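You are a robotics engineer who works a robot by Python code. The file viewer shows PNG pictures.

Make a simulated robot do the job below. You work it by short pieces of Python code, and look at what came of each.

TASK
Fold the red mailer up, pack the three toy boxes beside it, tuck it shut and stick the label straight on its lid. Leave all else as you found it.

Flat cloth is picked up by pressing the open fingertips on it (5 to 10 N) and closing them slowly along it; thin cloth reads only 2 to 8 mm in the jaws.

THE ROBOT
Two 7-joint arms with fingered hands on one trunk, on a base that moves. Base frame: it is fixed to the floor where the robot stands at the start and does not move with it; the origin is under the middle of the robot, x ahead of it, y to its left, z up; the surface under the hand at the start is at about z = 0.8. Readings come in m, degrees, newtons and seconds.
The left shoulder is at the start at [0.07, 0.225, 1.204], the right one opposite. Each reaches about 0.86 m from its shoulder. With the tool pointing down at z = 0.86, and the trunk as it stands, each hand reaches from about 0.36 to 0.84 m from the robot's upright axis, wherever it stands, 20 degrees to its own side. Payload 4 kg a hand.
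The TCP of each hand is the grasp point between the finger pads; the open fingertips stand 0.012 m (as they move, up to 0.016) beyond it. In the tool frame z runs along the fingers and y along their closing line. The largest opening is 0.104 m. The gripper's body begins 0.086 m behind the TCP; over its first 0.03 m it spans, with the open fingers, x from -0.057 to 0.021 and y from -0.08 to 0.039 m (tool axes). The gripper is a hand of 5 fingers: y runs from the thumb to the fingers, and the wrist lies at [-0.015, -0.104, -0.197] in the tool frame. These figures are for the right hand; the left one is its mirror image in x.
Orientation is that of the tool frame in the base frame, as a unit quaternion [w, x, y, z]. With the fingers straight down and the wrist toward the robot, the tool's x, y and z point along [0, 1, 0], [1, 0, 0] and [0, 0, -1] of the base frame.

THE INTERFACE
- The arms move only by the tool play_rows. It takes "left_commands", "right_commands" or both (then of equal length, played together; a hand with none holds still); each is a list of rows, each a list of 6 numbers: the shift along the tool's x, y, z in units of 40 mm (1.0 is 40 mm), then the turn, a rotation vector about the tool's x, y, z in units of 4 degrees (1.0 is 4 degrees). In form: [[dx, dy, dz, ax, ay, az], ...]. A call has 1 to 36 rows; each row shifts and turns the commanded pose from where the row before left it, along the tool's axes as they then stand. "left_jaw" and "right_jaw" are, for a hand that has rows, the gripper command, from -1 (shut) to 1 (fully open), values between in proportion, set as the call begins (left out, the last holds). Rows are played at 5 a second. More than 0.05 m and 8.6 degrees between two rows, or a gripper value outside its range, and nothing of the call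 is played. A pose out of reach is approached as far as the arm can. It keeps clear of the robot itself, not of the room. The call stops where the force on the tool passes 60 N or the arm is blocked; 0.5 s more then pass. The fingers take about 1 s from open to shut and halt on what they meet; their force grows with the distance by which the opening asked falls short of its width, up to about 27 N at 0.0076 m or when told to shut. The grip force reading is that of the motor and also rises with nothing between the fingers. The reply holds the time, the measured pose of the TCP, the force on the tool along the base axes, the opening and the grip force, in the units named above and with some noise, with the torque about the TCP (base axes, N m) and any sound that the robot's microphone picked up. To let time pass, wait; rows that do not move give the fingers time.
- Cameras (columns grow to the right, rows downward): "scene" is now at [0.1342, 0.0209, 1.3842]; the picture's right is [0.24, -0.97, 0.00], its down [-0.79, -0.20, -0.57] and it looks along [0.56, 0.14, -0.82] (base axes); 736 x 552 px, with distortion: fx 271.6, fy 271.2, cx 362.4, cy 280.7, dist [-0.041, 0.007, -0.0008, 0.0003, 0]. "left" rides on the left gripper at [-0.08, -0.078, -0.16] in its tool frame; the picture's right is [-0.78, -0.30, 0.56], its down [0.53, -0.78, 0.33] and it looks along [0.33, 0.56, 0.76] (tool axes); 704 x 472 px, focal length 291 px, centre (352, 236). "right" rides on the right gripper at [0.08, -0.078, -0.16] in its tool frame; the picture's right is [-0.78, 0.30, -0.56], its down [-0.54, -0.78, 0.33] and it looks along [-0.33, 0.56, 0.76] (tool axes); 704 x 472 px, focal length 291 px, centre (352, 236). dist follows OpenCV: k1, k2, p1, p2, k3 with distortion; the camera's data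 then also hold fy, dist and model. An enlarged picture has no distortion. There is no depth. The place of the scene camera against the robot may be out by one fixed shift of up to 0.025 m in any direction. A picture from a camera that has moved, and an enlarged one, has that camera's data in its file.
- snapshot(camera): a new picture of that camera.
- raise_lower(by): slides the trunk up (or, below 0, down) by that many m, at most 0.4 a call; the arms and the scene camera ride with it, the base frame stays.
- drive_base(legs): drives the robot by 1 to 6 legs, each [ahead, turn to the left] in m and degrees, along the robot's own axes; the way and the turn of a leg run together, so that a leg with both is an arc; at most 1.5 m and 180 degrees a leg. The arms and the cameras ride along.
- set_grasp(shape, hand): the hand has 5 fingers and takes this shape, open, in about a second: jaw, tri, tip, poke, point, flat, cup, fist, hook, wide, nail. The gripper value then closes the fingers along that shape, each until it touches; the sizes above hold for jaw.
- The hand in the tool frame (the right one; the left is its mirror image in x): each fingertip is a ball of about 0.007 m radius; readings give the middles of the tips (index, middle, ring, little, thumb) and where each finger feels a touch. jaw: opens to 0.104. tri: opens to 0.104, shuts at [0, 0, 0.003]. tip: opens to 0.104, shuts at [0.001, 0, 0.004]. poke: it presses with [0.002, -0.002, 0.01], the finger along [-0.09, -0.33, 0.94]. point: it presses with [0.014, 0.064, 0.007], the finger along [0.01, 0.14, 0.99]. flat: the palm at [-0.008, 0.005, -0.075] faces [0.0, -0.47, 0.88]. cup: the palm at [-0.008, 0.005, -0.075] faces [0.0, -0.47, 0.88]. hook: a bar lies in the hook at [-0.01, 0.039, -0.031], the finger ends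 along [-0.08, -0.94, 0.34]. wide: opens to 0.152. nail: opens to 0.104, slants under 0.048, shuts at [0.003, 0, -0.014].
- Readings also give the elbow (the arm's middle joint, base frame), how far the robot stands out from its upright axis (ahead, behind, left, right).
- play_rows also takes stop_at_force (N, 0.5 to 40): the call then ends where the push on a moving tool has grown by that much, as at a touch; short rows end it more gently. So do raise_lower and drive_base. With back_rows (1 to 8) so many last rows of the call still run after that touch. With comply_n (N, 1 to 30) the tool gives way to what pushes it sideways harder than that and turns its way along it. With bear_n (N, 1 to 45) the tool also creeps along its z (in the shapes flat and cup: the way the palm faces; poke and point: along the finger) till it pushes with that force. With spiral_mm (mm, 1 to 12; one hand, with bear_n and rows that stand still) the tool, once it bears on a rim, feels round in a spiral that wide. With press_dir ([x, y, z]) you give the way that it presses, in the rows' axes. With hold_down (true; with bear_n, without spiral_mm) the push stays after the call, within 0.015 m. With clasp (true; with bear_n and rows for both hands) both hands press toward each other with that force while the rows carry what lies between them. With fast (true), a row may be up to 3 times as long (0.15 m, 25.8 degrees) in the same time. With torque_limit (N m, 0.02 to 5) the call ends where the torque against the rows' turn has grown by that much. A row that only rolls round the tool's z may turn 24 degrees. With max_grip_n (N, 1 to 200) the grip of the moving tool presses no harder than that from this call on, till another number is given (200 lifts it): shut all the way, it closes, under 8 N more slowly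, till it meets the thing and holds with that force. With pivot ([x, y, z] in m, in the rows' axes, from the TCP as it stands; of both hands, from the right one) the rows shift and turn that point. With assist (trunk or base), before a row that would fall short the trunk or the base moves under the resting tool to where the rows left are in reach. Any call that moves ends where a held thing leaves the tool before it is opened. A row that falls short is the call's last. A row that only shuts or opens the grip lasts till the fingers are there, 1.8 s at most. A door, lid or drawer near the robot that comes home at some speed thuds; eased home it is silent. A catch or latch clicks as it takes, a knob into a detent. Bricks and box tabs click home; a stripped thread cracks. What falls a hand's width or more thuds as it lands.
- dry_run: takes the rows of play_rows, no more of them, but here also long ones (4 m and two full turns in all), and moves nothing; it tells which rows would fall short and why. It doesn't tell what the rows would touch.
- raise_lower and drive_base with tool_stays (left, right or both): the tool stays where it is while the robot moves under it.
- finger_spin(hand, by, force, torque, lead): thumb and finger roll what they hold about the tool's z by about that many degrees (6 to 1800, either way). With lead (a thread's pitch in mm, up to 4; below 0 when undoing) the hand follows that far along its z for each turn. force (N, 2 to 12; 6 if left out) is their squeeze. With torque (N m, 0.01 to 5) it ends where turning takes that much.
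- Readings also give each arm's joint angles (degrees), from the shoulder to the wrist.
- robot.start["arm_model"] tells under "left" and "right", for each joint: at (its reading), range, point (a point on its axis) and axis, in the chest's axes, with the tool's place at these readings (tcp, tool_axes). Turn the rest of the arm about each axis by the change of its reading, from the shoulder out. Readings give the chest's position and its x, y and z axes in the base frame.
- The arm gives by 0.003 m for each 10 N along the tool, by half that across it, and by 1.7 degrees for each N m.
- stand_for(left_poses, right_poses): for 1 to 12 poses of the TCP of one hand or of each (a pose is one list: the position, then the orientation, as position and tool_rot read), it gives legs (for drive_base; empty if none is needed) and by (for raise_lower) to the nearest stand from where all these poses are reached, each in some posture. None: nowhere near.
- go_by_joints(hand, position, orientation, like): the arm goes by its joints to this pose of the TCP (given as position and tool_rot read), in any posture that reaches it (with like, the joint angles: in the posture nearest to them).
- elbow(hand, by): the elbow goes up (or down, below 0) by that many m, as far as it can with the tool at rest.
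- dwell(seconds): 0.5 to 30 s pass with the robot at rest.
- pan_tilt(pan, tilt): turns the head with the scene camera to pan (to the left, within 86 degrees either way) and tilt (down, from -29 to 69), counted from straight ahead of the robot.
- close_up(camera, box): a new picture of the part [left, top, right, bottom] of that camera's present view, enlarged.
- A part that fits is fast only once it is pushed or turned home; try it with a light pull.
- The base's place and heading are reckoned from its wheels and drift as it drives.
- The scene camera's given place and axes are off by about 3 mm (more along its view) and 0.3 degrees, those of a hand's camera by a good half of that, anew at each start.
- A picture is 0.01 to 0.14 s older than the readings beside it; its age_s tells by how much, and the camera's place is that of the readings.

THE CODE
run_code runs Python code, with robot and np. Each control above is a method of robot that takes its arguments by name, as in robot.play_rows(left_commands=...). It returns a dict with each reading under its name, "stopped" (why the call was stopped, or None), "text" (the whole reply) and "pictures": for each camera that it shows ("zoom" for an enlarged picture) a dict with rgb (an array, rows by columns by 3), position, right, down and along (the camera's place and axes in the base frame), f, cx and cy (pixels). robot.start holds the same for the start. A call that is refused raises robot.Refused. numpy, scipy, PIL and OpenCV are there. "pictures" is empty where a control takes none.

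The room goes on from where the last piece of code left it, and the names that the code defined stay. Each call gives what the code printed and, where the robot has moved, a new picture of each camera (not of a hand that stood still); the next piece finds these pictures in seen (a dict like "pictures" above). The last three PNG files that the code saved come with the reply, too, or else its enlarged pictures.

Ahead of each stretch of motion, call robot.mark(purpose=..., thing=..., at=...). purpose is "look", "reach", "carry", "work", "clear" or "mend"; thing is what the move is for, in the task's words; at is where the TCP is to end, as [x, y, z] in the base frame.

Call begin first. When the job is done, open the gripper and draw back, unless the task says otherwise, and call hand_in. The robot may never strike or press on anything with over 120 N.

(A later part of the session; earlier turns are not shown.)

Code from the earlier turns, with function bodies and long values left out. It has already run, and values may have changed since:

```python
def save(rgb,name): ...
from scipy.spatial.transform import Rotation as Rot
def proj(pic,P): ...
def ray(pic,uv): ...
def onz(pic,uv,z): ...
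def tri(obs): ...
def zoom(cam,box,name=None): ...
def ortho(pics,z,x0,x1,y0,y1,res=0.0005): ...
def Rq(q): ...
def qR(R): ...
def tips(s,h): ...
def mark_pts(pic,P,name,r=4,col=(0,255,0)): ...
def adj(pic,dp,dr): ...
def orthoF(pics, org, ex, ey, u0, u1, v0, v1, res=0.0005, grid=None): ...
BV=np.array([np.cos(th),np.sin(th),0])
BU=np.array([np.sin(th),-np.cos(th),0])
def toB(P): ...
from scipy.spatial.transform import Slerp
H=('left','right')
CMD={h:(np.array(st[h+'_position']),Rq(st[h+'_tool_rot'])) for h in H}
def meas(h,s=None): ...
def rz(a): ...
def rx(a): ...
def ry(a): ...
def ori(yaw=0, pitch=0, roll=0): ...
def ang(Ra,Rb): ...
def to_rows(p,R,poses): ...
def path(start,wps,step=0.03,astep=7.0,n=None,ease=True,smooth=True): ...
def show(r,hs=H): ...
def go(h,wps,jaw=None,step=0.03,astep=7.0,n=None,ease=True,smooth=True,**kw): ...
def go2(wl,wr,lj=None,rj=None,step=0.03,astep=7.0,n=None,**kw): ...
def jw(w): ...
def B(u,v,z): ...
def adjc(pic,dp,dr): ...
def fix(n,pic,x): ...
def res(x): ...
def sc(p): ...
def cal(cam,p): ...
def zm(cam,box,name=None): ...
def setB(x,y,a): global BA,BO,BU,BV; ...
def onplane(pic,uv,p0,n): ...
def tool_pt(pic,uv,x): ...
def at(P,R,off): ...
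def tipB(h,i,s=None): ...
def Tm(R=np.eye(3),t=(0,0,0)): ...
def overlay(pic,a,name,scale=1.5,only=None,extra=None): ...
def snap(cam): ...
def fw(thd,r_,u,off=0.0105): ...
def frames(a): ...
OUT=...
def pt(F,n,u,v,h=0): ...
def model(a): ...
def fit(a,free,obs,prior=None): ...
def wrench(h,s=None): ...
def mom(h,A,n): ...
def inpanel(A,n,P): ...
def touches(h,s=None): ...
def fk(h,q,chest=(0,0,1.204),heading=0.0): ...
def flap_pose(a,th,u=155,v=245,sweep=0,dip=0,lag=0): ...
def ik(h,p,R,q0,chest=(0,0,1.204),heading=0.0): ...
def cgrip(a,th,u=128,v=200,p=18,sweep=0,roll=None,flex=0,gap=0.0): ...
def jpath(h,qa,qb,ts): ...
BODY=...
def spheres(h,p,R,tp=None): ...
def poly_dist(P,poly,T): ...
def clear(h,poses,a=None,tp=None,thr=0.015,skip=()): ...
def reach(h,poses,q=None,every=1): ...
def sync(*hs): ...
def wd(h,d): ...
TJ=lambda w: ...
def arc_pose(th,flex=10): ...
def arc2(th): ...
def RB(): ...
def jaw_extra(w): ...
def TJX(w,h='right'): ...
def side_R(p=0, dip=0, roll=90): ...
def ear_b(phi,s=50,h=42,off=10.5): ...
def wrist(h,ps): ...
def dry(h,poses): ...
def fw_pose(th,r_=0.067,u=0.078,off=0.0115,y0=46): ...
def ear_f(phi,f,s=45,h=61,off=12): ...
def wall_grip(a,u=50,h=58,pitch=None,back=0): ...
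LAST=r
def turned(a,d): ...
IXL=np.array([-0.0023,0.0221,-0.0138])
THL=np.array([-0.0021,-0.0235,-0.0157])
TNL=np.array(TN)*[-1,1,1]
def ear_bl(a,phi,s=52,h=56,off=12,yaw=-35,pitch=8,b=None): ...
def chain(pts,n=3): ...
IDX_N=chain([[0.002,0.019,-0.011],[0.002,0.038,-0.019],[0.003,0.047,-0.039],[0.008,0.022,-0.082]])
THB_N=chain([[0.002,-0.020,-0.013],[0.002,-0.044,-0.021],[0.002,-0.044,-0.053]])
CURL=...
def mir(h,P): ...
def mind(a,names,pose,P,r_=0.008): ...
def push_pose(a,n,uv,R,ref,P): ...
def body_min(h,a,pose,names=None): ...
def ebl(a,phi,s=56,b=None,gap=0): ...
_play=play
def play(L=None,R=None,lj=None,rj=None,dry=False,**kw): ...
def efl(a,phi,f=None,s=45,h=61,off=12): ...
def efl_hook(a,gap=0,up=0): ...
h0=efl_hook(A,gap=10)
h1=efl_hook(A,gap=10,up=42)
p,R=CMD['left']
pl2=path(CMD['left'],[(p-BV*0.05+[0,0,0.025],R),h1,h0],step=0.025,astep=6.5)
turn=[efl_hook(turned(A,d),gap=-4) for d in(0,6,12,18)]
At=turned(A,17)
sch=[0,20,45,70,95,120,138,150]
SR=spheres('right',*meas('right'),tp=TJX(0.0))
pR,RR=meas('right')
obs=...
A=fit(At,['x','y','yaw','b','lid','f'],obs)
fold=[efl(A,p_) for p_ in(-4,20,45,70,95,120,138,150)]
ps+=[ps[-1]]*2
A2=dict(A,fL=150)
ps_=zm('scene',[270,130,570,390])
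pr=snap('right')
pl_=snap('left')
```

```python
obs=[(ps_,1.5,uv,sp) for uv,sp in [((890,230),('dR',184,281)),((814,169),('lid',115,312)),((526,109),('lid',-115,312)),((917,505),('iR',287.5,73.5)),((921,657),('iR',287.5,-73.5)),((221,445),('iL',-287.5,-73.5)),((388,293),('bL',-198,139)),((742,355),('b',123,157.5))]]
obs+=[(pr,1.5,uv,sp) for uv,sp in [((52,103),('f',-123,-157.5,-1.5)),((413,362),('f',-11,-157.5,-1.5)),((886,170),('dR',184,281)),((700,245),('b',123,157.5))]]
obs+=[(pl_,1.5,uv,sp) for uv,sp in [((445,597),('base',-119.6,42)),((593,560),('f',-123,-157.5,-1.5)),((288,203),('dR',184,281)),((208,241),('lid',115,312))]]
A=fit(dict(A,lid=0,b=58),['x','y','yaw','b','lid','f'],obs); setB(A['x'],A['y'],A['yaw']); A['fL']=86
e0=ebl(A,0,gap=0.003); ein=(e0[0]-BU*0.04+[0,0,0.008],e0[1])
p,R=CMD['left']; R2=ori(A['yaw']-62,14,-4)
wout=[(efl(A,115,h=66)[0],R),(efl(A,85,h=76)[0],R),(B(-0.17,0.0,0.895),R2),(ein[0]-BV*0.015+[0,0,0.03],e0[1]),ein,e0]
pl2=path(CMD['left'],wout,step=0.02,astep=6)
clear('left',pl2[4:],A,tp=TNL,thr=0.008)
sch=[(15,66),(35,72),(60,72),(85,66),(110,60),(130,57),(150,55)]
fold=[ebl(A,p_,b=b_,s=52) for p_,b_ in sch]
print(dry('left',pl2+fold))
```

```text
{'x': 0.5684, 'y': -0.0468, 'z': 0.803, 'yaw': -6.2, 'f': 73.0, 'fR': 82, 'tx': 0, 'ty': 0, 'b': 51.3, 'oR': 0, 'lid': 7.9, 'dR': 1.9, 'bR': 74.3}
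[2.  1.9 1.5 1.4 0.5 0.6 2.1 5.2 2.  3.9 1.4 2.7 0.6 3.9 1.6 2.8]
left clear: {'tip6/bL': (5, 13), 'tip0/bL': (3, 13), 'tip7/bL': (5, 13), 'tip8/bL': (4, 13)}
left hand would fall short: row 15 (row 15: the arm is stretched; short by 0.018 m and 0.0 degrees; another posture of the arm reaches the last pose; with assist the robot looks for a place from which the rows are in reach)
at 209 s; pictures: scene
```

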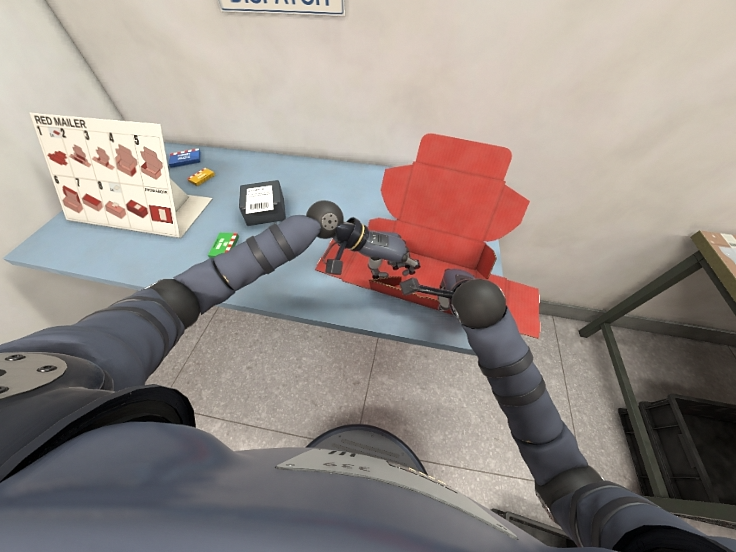

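```python
A.update(b=53,lid=5)
def ebl(a,phi,s=56,b=None,gap=0,att=(-55,10,-10),h=57):
    a=dict(a,bL=phi,b=a['b'] if b is None else b); R=ori(a['yaw']+att[0],att[1],att[2])
    ps=push_pose(a,'bL',(-(123+s),79+h),R,mir('left',IDX_N[1]),mir('left',IDX_N))
    return (ps[0]-frames(a)['bL'][:3,2]*gap,R)
for att in[(-55,10,-10),(-55,10,10),(-50,15,15),(-55,15,25),(-45,20,20),(-60,15,30),(-50,25,30)]:
    ps=ebl(A,0,att=att,gap=0.002,s=58,h=58); a=dict(A,bL=0)
    print(att,'d%.3f'%np.linalg.norm(wrist('left',ps)-[0.07,0.225,1.204]),'c%.0f t%.0f i%.0f'%(1000*mind(a,['bL','b','dL'],ps,mir('left',CURL)),1000*mind(a,['bL','oL'],ps,mir('left',THB_N)),1000*mind(a,['b','dL','lid'],ps,mir('left',IDX_N))),body_min('left',a,ps),'z',round(min((ps[0]+ps[1]@c)[2] for c in mir('left',IDX_N)),3))
```

```text
(-55, 10, -10) d0.646 c5 t10 i12 (np.float64(0.019243817171277197), 'kn2', 'dL') z 0.837
(-55, 10, 10) d0.594 c4 t10 i11 (np.float64(0.01906644742128457), 'kn2', 'dL') z 0.834
(-50, 15, 15) d0.573 c2 t8 i12 (np.float64(0.02575914110752739), 'kn2', 'dL') z 0.833
(-55, 15, 25) d0.599 c15 t26 i20 (np.float64(-0.005470287079815589), 'kn1', 'bL') z 0.81
(-45, 20, 20) d0.587 c10 t19 i20 (np.float64(-0.0017193235543902941), 'kn1', 'bL') z 0.812
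(-60, 15, 30) d0.603 c18 t30 i23 (np.float64(-0.009488859949142841), 'kn1', 'bL') z 0.808
(-50, 25, 30) d0.591 c16 t21 i26 (np.float64(-0.009385747084348924), 'kn1', 'bL') z 0.807
at 209 s; pictures: none, as the robot has not moved
```

```python
att=(-55,10,8)
e0=ebl(A,0,att=att,gap=0.003,s=58,h=57); ein=(e0[0]-BU*0.036+[0,0,0.006],e0[1])
R2=ori(A['yaw']-62,14,4)
wout=[(efl(A,115,h=66)[0],R),(efl(A,85,h=76)[0],R),(B(-0.175,0.0,0.89),R2),(ein[0]-BV*0.015+[0,0,0.03],e0[1]),ein,e0]
pl2=path(CMD['left'],wout,step=0.02,astep=6)
clear('left',pl2[4:],A,tp=TNL,thr=0.006)
sch=[(15,62),(35,68),(60,68),(85,62),(110,56),(130,53),(150,51)]
fold=[ebl(A,p_,b=b_,s=52,h=53,att=(-55,10,4)) for p_,b_ in sch]
print(np.array([toB(f[0]) for f in fold]))
d_=dry('left',pl2+fold); print(d_)
if d_.startswith('every'):
    robot.mark(purpose='reach',thing='back left ear of the red mailer',at=[float(x) for x in e0[0]])
    r=play(L=pl2)
    print([inpanel(A,'bL',t) for t in tips(r,'left')[[0,4]]])
    pl_=snap('left'); overlay(pl_,A,'l.png'); pr=snap('right'); overlay(pr,A,'r.png')
```

```text
left clear: {'tip7/bL': (2, 14), 'tip8/bL': (5, 14)}
[[-0.1981  0.0968  0.8303]
 [-0.1967  0.0751  0.8398]
 [-0.1891  0.0572  0.847 ]
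 [-0.1707  0.0494  0.8555]
 [-0.1452  0.0516  0.8606]
 [-0.1236  0.0593  0.8586]
 [-0.1062  0.0708  0.8516]]
every row is in reach
t 212.8 stopped: None
  left [0.7091 0.1429 0.8195] err [0.3 1.9 0.5] 0.3 F [1.7, 0.4, 0.6] w 0.0314 g 0.1
  right [ 0.4714 -0.0868  0.8528] err [ 1.5 -0.4  2.7] 0.9 F [-1.9, -0.3, 10.7] w 0.0004 g 26.1
  | right_touch: [[0.0056, -0.0023, 0.0029], [-0.0109, -0.003, 0.0038], [-0.0261, -0.0057, -0.0001], -, [0.0005, -0.0065, 0.0007]]
[array([-185. ,  134.6,  -20.2]), array([-222.5,  114. ,   -1.7])]
at 213 s; pictures: scene, left, l.png, r.png
```

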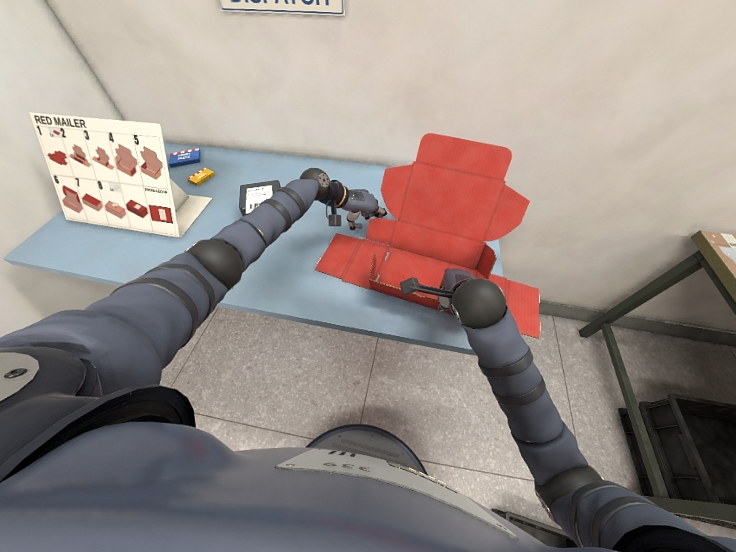

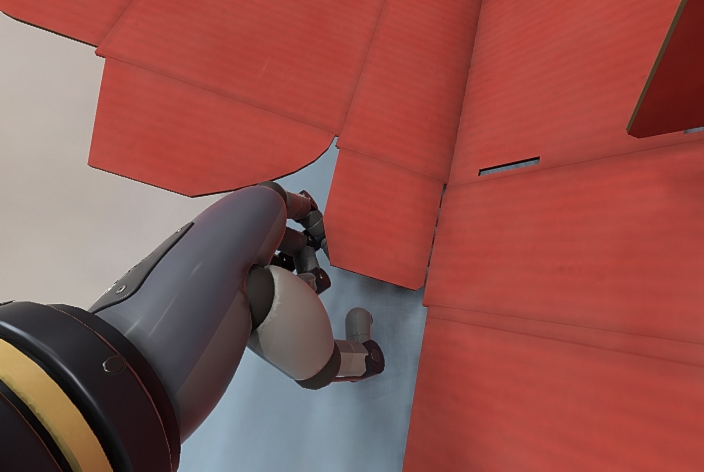

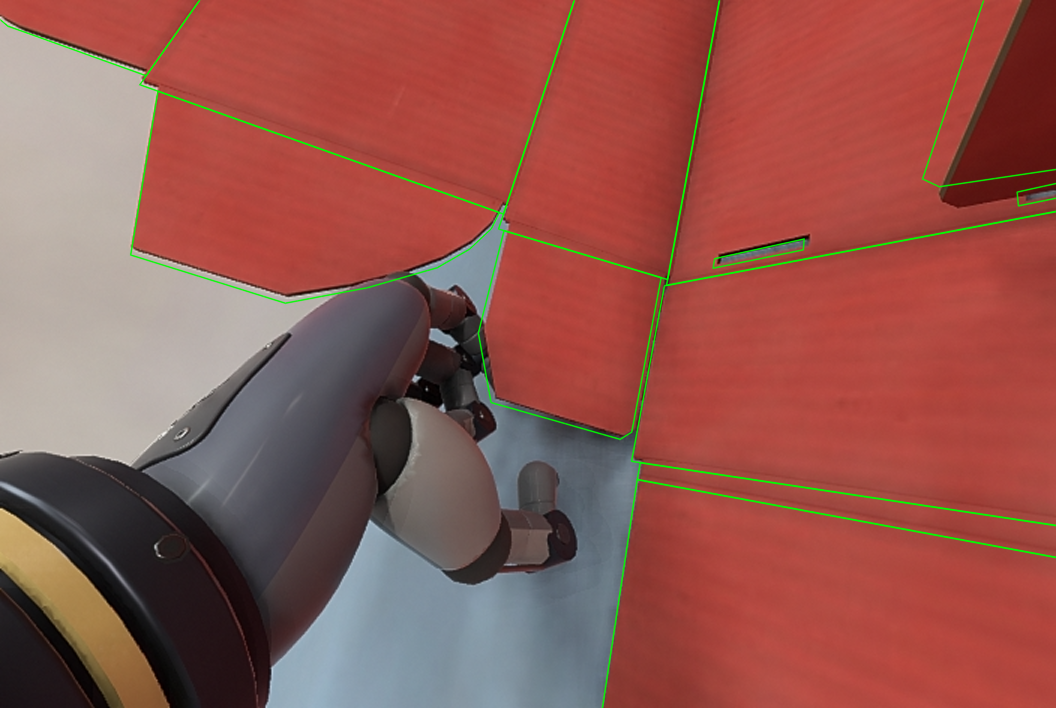

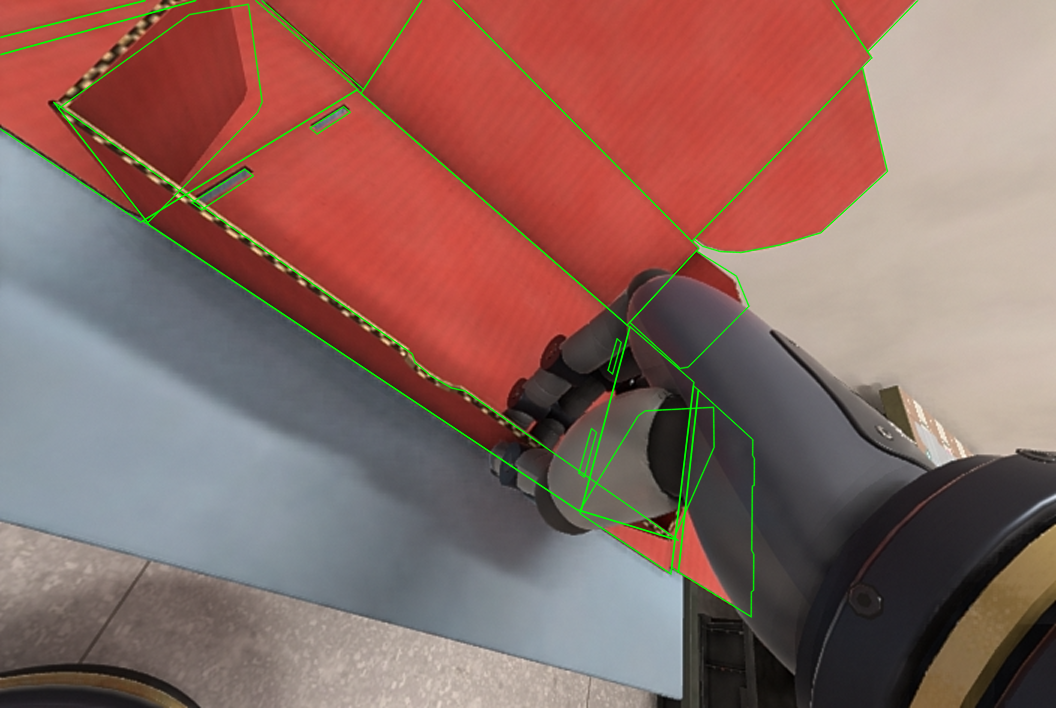

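```python
A['fL']=80
fold=[ebl(A,0,b=56,s=50,h=53,att=att)]+[ebl(A,p_,b=b_,s=48,h=52,att=(-55,10,4)) for p_,b_ in sch]
robot.mark(purpose='work',thing='back left ear of the red mailer (fold it in)',at=[float(x) for x in fold[-1][0]])
ps=path(CMD['left'],fold,step=0.010,astep=4.5); ps+=[ps[-1]]*2
r=play(L=ps)
A2=dict(A,bL=150,b=52)
ps_=zm('scene',[270,130,570,390]); overlay(ps_,A2,'s.png'); pr=snap('right'); overlay(pr,A2,'r.png'); pl_=snap('left'); overlay(pl_,A2,'l.png')
```

```text
t 216.9 stopped: None
  left [0.6539 0.0568 0.8508] err [2.4 2.3 1.3] 0.2 F [-0.3, 0.6, 0.1] w 0.0316 g 0.1
  right [ 0.4703 -0.0861  0.8509] err [0.4 0.3 0.8] 1.2 F [0.5, -1.6, 11.0] w 0.0005 g 26.3
  | left_mean force: [-0.36, 0.42, 0.5]
  | left_touch: [[0.0016, 0.0441, -0.0147], -, -, -, -]
  | right_mean force: [0.36, -1.15, 11.65]
  | right_touch: [[0.0061, -0.0009, 0.0039], [-0.0104, -0.003, 0.0041], [-0.0257, -0.0067, -0.0007], -, [-0.0003, -0.0061, 0.0007]]
at 217 s; pictures: scene, left, s.png, r.png, l.png
```

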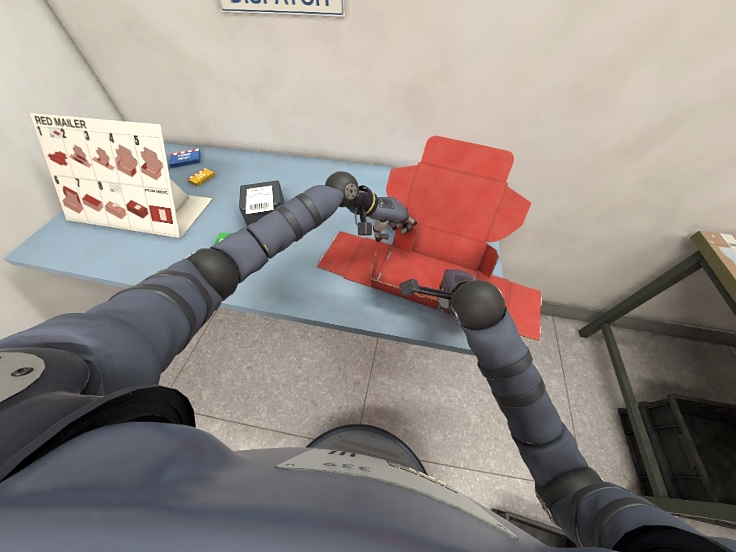

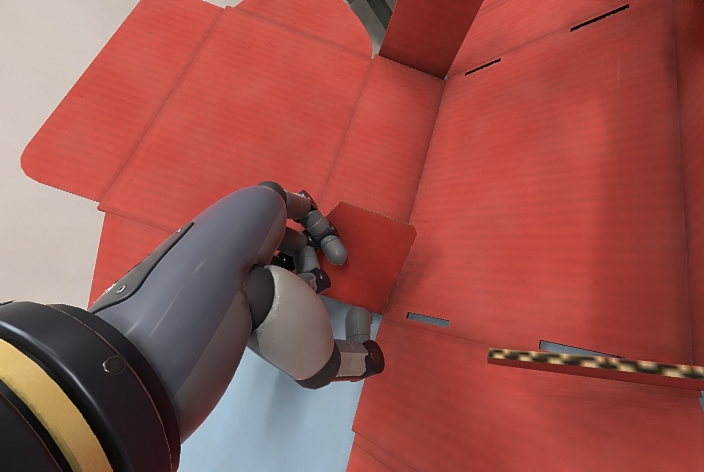

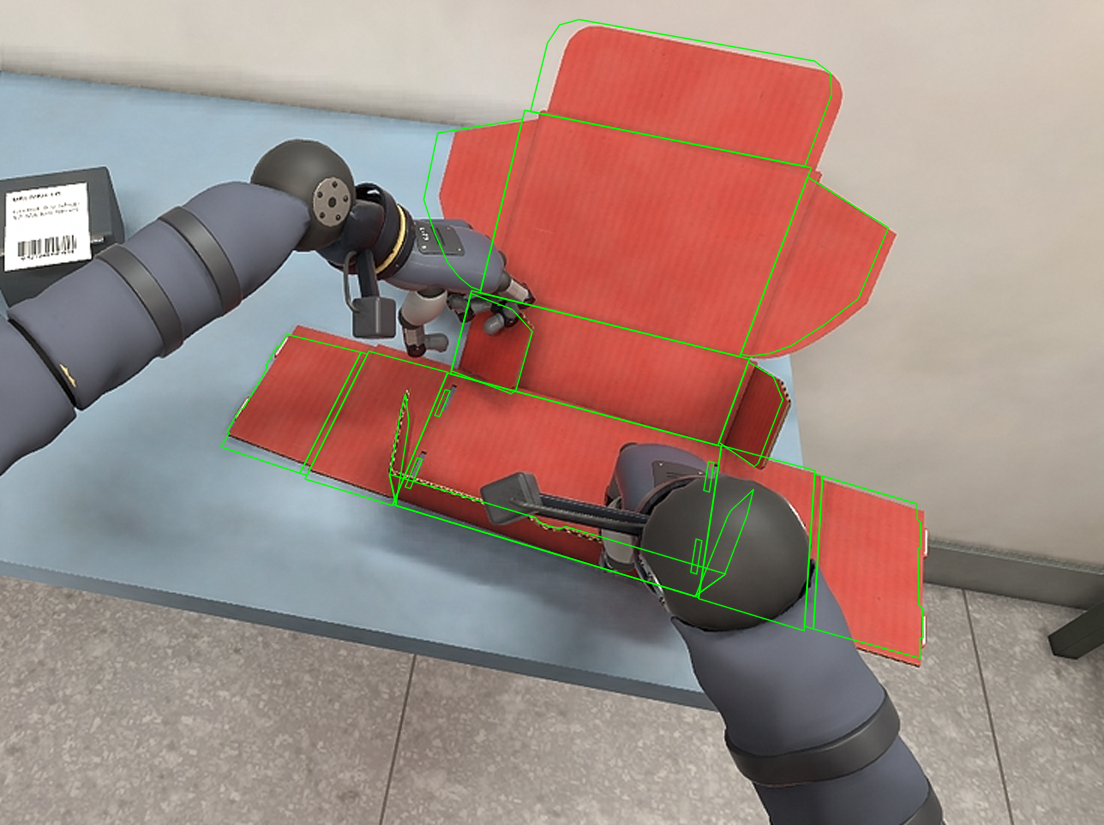

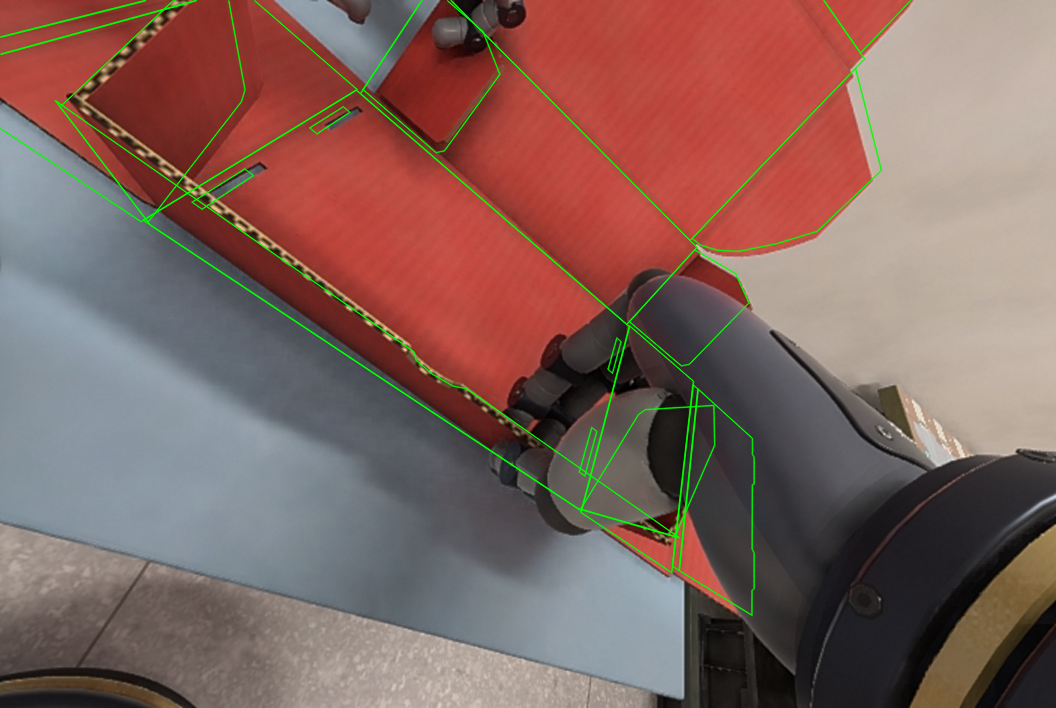

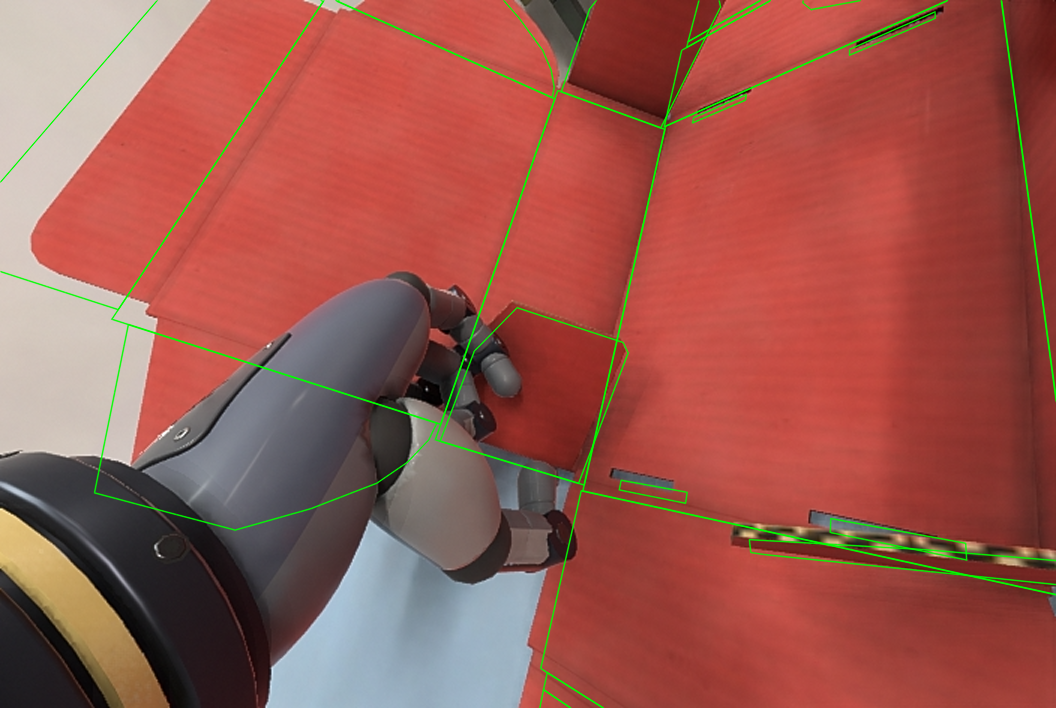

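```python
import inspect
print(BODY)
z=zm('scene',[270,130,570,390]); overlay(z,A,'a.png')
pl=snap('left'); overlay(pl,A,'b.png')
pr=snap('right'); overlay(pr,A,'c.png')
```

```text
{'wrist': ((-0.015, -0.104, -0.197), 0.05), 'flange': ((-0.015, -0.071, -0.153), 0.043), 'cam': ((0.085, -0.085, -0.17), 0.028), 'palm1': ((0.002, -0.015, -0.105), 0.022), 'palm2': ((-0.036, -0.015, -0.105), 0.022), 'heel1': ((0.0, -0.045, -0.125), 0.024), 'heel2': ((-0.034, -0.045, -0.125), 0.024), 'kn1': ((0.008, 0.022, -0.082), 0.015), 'kn2': ((-0.017, 0.024, -0.082), 0.015), 'kn3': ((-0.043, 0.018, -0.086), 0.015), 'thb': ((0.002, -0.044, -0.075), 0.02)}
at 217 s; pictures: a.png, b.png, c.png
```

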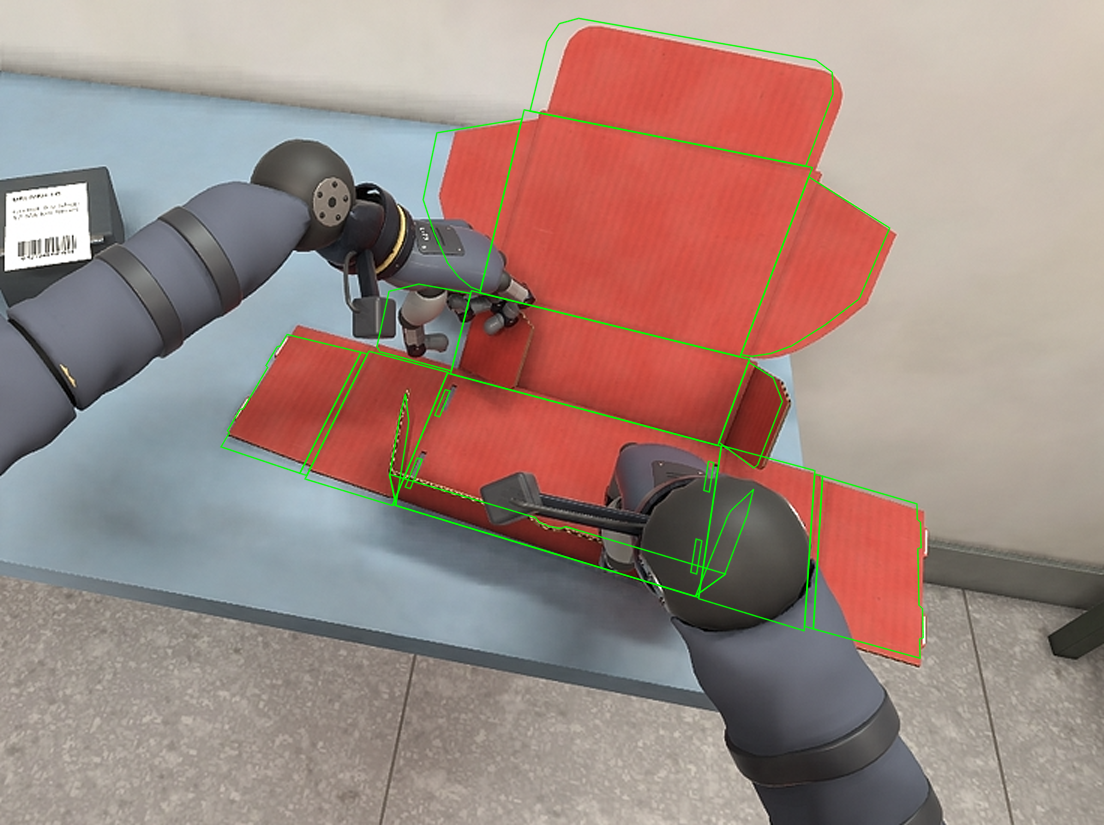

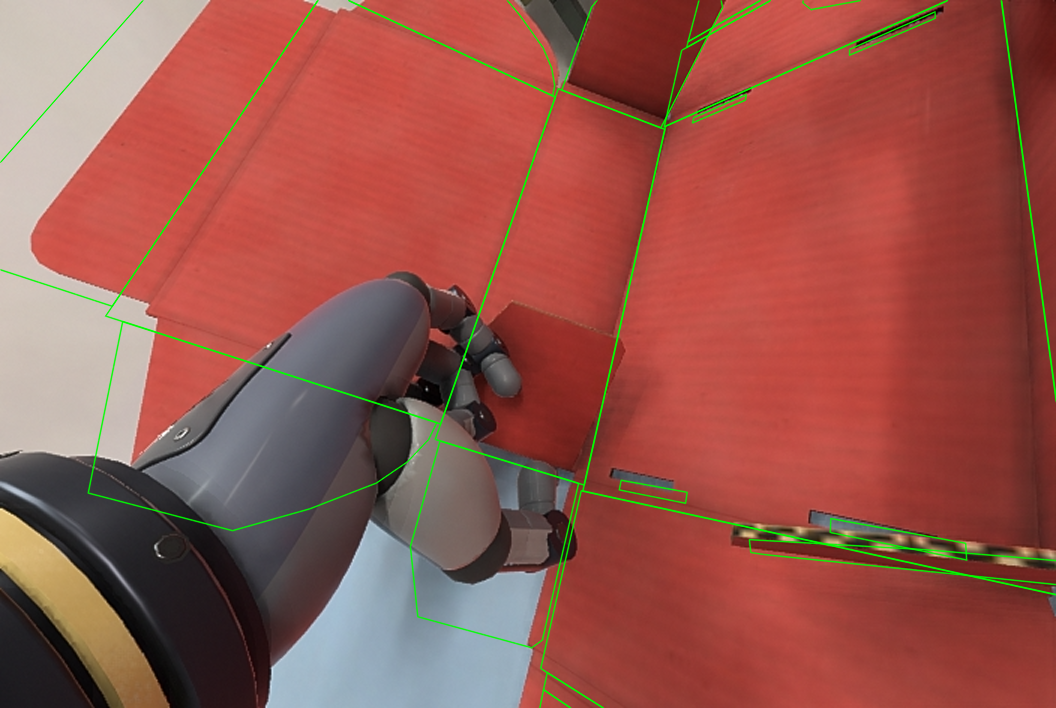

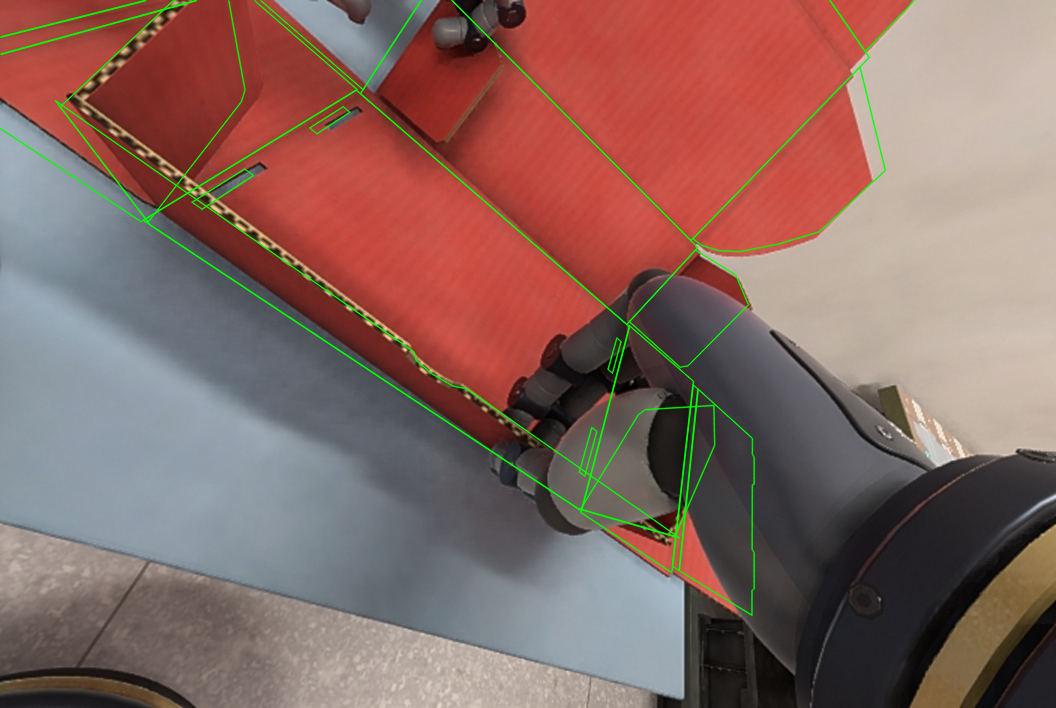

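```python
print(OUT)
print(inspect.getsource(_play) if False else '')
print(LAST['text'])
obs=[(z,1.5,(297,326),('iL',-287.5,74)),(z,1.5,(229,435),('iL',-287.5,-74)),(z,1.5,(923,511),('iR',287.5,74)),(z,1.5,(919,665),('iR',287.5,-74)),
(pl,1.5,(612,470),('base',-117.3,58.4)),(pl,1.5,(811,511),('base',-117.3,-25.6)),(pr,1.5,(266,167),('base',-117.3,-25.6)),(pr,1.5,(361,112),('base',-117.3,58.4)),
(pr,1.5,(70,95),('f',-123,-157.5)),(z,1.5,(392,472),('f',-123,-157.5)),(z,1.5,(541,112),('lid',-115,312)),(z,1.5,(820,172),('lid',115,312)),(pl,1.5,(147,313),('lid',-115,312)),(pr,1.5,(698,247),('b',123,157.5)),(z,1.5,(753,360),('b',123,157.5)),
(pl,1.5,(624,349),('bL',-198,82)),(pr,1.5,(445,142),('bL',-198,82)),(pl,1.5,(733,525),('fL',-172,-152))]
A['bL']=150
A=fit(A,['x','y','yaw','f','b','lid','bL','fL'],obs)
overlay(z,A,'a.png');overlay(pl,A,'b.png');overlay(pr,A,'c.png')
```

```text
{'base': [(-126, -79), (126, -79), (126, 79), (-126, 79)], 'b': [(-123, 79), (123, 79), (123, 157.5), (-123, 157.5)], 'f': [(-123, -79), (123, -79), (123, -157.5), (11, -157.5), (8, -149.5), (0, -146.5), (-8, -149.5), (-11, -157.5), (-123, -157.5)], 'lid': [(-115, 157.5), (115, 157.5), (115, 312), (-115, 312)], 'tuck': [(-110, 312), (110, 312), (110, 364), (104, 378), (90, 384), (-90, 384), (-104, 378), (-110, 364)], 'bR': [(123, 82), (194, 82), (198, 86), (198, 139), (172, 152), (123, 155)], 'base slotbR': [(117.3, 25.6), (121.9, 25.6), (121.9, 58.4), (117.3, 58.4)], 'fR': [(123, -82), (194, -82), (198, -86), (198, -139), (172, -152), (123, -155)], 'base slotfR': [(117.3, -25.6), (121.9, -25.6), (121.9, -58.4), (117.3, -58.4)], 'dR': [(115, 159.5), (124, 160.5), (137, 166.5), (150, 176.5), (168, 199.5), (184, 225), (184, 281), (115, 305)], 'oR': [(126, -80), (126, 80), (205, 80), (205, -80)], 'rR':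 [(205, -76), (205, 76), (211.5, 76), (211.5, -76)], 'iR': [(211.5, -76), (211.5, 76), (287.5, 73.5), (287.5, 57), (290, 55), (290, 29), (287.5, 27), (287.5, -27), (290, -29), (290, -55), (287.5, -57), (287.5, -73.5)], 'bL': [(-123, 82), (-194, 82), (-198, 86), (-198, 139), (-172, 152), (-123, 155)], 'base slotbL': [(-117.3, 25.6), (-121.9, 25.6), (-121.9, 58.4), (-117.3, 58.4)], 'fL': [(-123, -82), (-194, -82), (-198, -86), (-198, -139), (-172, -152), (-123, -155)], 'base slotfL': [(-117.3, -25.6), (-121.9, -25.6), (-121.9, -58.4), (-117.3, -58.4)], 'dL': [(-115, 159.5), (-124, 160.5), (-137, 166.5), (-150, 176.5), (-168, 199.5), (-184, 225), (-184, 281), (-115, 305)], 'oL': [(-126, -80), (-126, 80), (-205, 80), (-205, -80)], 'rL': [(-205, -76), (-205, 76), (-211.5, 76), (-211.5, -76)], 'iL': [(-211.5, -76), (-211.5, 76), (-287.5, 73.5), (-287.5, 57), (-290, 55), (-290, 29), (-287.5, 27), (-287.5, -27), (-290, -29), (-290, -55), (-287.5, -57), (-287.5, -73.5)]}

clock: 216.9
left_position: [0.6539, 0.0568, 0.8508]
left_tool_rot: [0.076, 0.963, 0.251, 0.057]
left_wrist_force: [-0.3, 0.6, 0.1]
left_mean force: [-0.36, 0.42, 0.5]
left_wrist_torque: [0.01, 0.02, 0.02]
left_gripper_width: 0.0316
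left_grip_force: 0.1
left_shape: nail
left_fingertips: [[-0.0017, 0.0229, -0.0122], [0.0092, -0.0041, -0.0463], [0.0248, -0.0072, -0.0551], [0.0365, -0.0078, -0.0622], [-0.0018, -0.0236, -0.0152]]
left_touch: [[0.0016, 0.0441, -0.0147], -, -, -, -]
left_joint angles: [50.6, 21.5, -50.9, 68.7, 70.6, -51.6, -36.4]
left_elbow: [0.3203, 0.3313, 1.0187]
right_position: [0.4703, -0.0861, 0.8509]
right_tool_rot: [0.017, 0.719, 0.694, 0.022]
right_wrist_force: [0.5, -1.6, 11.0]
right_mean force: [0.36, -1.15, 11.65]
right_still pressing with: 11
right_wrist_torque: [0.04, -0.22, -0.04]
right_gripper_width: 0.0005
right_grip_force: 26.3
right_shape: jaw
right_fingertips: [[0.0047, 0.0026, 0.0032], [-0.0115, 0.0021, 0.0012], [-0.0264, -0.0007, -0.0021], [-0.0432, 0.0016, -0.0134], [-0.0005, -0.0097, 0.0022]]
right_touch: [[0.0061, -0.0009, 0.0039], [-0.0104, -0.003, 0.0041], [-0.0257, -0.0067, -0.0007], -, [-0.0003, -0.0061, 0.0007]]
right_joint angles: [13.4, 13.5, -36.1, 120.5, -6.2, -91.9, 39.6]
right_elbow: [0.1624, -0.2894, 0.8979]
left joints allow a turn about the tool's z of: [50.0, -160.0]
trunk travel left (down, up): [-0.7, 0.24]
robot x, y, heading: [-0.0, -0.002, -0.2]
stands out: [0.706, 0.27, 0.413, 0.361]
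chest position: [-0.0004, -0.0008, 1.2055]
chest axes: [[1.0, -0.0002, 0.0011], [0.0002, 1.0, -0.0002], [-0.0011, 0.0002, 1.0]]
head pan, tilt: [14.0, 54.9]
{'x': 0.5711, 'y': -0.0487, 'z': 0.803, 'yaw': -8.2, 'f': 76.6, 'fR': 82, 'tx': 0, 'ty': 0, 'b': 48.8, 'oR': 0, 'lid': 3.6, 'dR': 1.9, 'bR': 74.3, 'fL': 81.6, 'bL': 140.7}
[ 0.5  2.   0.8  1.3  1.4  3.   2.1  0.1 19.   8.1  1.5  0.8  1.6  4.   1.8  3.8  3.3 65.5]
at 217 s; pictures: a.png, b.png, c.png
```

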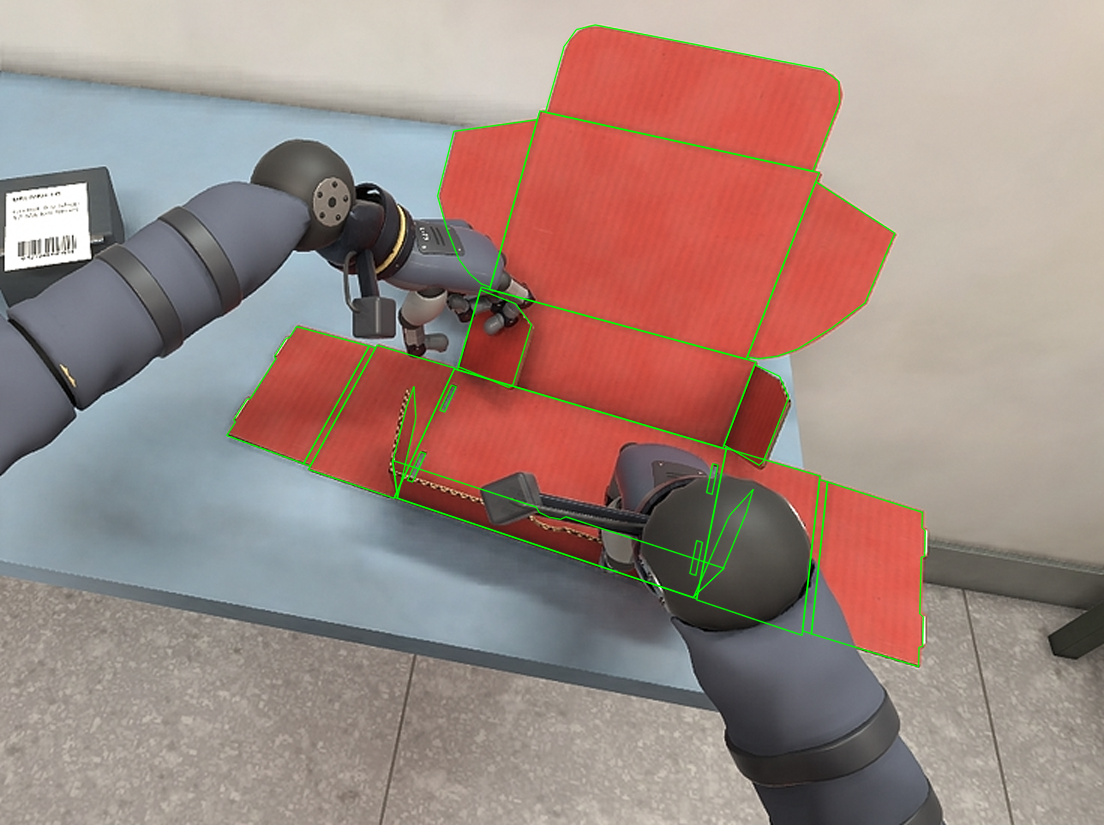

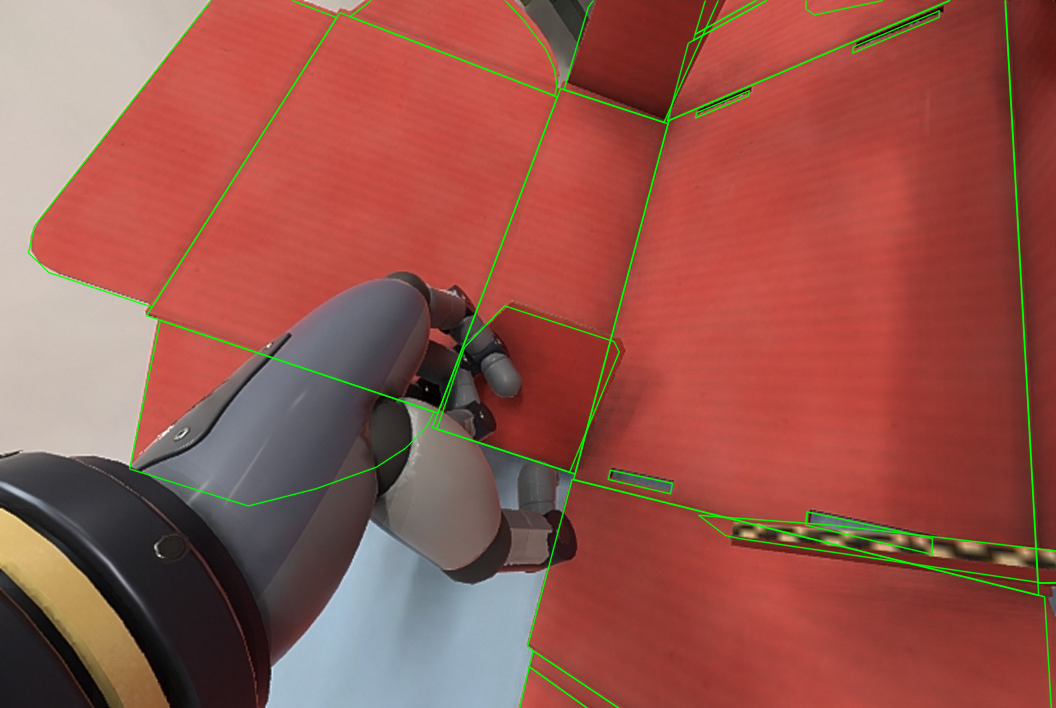

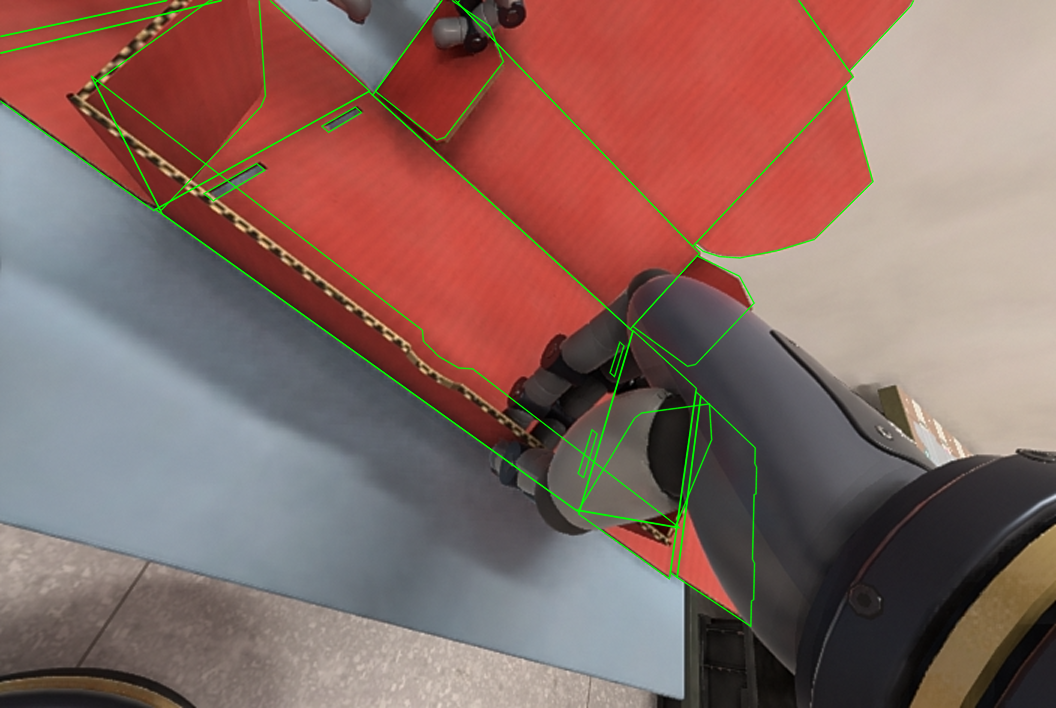

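```python
obs[-1]=(pl,1.5,(733,530),('fL',-198,-139))
A=fit(A,['x','y','yaw','f','b','lid','bL','fL'],obs)
setB(A['x'],A['y'],A['yaw'])
print([None if t is None else inpanel(A,'bL',t) for t in touches('left')])
print([inpanel(A,'bL',t) for t in tips(LAST,'left')])
print([np.round(toB(t),3) for t in tips(LAST,'left')])
print('R tcp',toB(meas('right')[0]),inpanel(A,'f',meas('right')[0]),CMD['right'][0]-meas('right')[0])
overlay(pl,A,'b.png')
```

```text
{'x': 0.5708, 'y': -0.0497, 'z': 0.803, 'yaw': -7.9, 'f': 70.7, 'fR': 82, 'tx': 0, 'ty': 0, 'b': 48.3, 'oR': 0, 'lid': 4.4, 'dR': 1.9, 'bR': 74.3, 'fL': 79.2, 'bL': 140.1}
[0.9 2.2 0.5 0.8 0.9 1.9 3.2 0.9 2.4 1.7 1.7 1.  1.9 3.8 1.9 4.4 3.1 2.8]
[array([-176. ,  140.3,   -3.4]), None, None, None, None]
[array([-169.2,  125.7,  -17.8]), array([-164. ,  139.2,  -60.3]), array([-153.8,  152.1,  -68. ]), array([-147. ,  163. ,  -72.8]), array([-152. ,  103.2,  -54.8])]
[array([-0.099,  0.078,  0.867]), array([-0.13 ,  0.065,  0.896]), array([-0.143,  0.074,  0.905]), array([-0.151,  0.082,  0.913]), array([-0.136,  0.05 ,  0.861])]
R tcp [ 0.0499 -0.0946  0.8509] [  49.9 -129.3    1.1] [-0.0004 -0.0003 -0.0008]
at 217 s; pictures: b.png
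```

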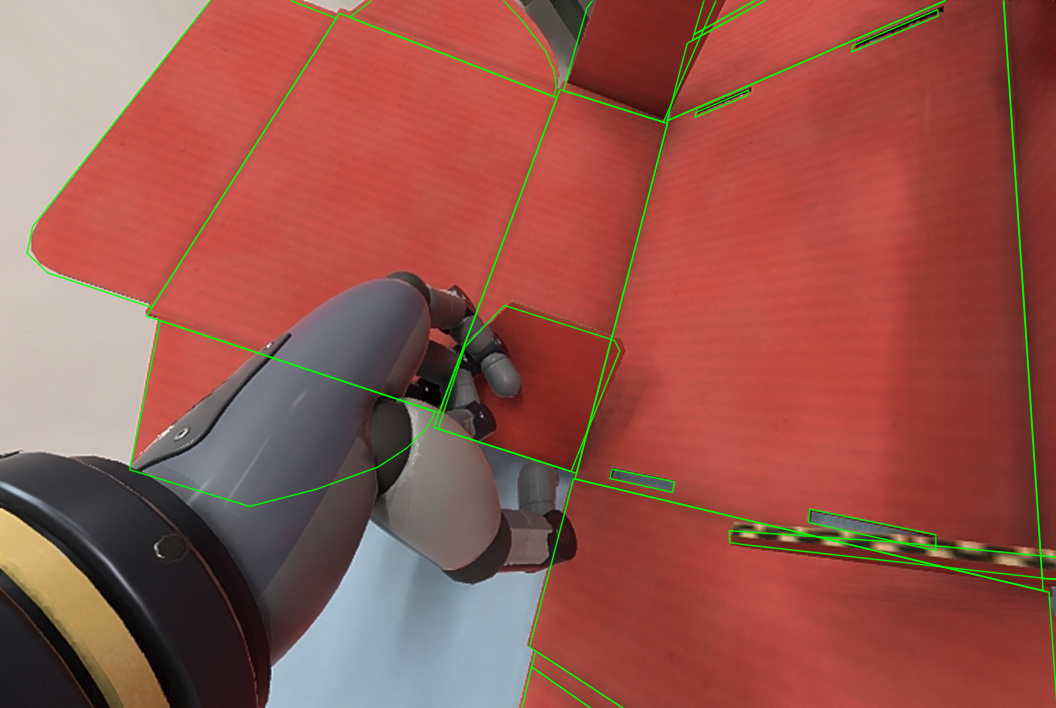

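```python
TFL=np.array([[-0.012,0.095,-0.023],[0.0113,0.1035,-0.0164],[0.032,0.094,-0.020],[0.054,0.073,-0.033],[-0.0465,0.052,-0.045]])
MCP=np.array([[-0.008,0.022,-0.082],[0.010,0.024,-0.082],[0.027,0.022,-0.084],[0.043,0.018,-0.086],[-0.012,-0.03,-0.09]])
LF=MCP[3]+0.6*(TFL[3]-MCP[3])
def flat_pose(a,b,phi,s=36,sig=20,pitch=36,gap=0.0):
    # little finger on the top edge of the back-left ear; the hand rides with the back wall
    aa=dict(a,b=b,bL=phi); F=frames(aa)
    P=pt(F,'bL',-(123+s),79+74+9+gap*1000,-1.4)
    R=Rot.from_rotvec(BU*np.radians(-(90-b))).as_matrix()@ori(a['yaw']-90+sig,pitch)
    return at(P,R,LF)
for b,phi in((52,70),(70,80),(90,85),(90,108)):
    ps=flat_pose(A,b,phi); w=wrist('left',ps)
    print(b,phi,np.round(toB(ps[0]),3),'wrist',np.round(w,3),round(np.linalg.norm(w-[0.07,0.225,1.204]),3),'\n',np.round([toB(ps[0]+ps[1]@t) for t in TFL],3).tolist())
p0=flat_pose(A,52,70,gap=0.035); hov=(p0[0]-0.065*BU-0.02*BV,p0[1])
c=CMD['left']
w1=(c[0]-0.018*BU-0.016*BV+np.array([0,0,0.012]),c[1]); 
w2=(c[0]-0.055*BU-0.028*BV+np.array([0,0,0.035]),Slerp([0,1],Rot.from_matrix([c[1],hov[1]]))(0.3).as_matrix())
ps=path(c,[w1,w2,hov],0.02,6)
print(len(ps),np.round(toB(hov[0]),3)); clear('left',ps,dict(A,bL=70,b=52),thr=0.01); print(dry('left',ps))
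full=ps+path(hov,[flat_pose(A,52,70),flat_pose(A,70,80),flat_pose(A,90,85),flat_pose(A,90,108)],0.03,8)
print(len(full),dry('left',full[:36])); q=reach('left',full,every=3)
```

```text
52 70 [-0.128  0.019  0.861] wrist [0.652 0.264 0.972] 0.627 
 [[-0.065, 0.073, 0.914], [-0.063, 0.093, 0.898], [-0.079, 0.104, 0.886], [-0.11, 0.113, 0.877], [-0.098, 0.03, 0.938]]
70 80 [-0.123  0.002  0.841] wrist [0.599 0.265 0.952] 0.588 
 [[-0.059, 0.037, 0.907], [-0.057, 0.061, 0.898], [-0.073, 0.076, 0.89], [-0.104, 0.086, 0.884], [-0.092, -0.011, 0.917]]
90 85 [-0.119 -0.007  0.812] wrist [0.554 0.268 0.91 ] 0.567 
 [[-0.056, 0.004, 0.887], [-0.054, 0.029, 0.886], [-0.07, 0.045, 0.884], [-0.101, 0.058, 0.882], [-0.089, -0.045, 0.879]]
90 108 [-0.105 -0.005  0.812] wrist [0.553 0.254 0.91 ] 0.566 
 [[-0.041, 0.005, 0.887], [-0.039, 0.03, 0.886], [-0.056, 0.047, 0.884], [-0.086, 0.059, 0.882], [-0.074, -0.044, 0.879]]
10 [-0.193  0.021  0.889]
left clear: {'tip1/bL': (9, 0), 'tip2/bL': (6, 0), 'tip4/bL': (0, 1), 'tip0/bL': (2, 3)}
every row is in reach
20 every row is in reach
0:0/0[ 50  24 -51  72  71 -52 -35]
3:0/0[ 51  28 -45  69  86 -62 -42]
6:0/0[ 55  25 -42  50 102 -76 -52]
9:0/0[ 63  18 -44  23 111 -89 -62]
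12:0/0[ 58  14 -43  30 108 -82 -58]
15:0/0[ 43  20 -34  54 103 -71 -66]
18:0/0[ 31  19 -24  63 101 -66 -86]
19:0/0[ 31  17 -24  63  98 -66 -85]
at 217 s; pictures: scene
```

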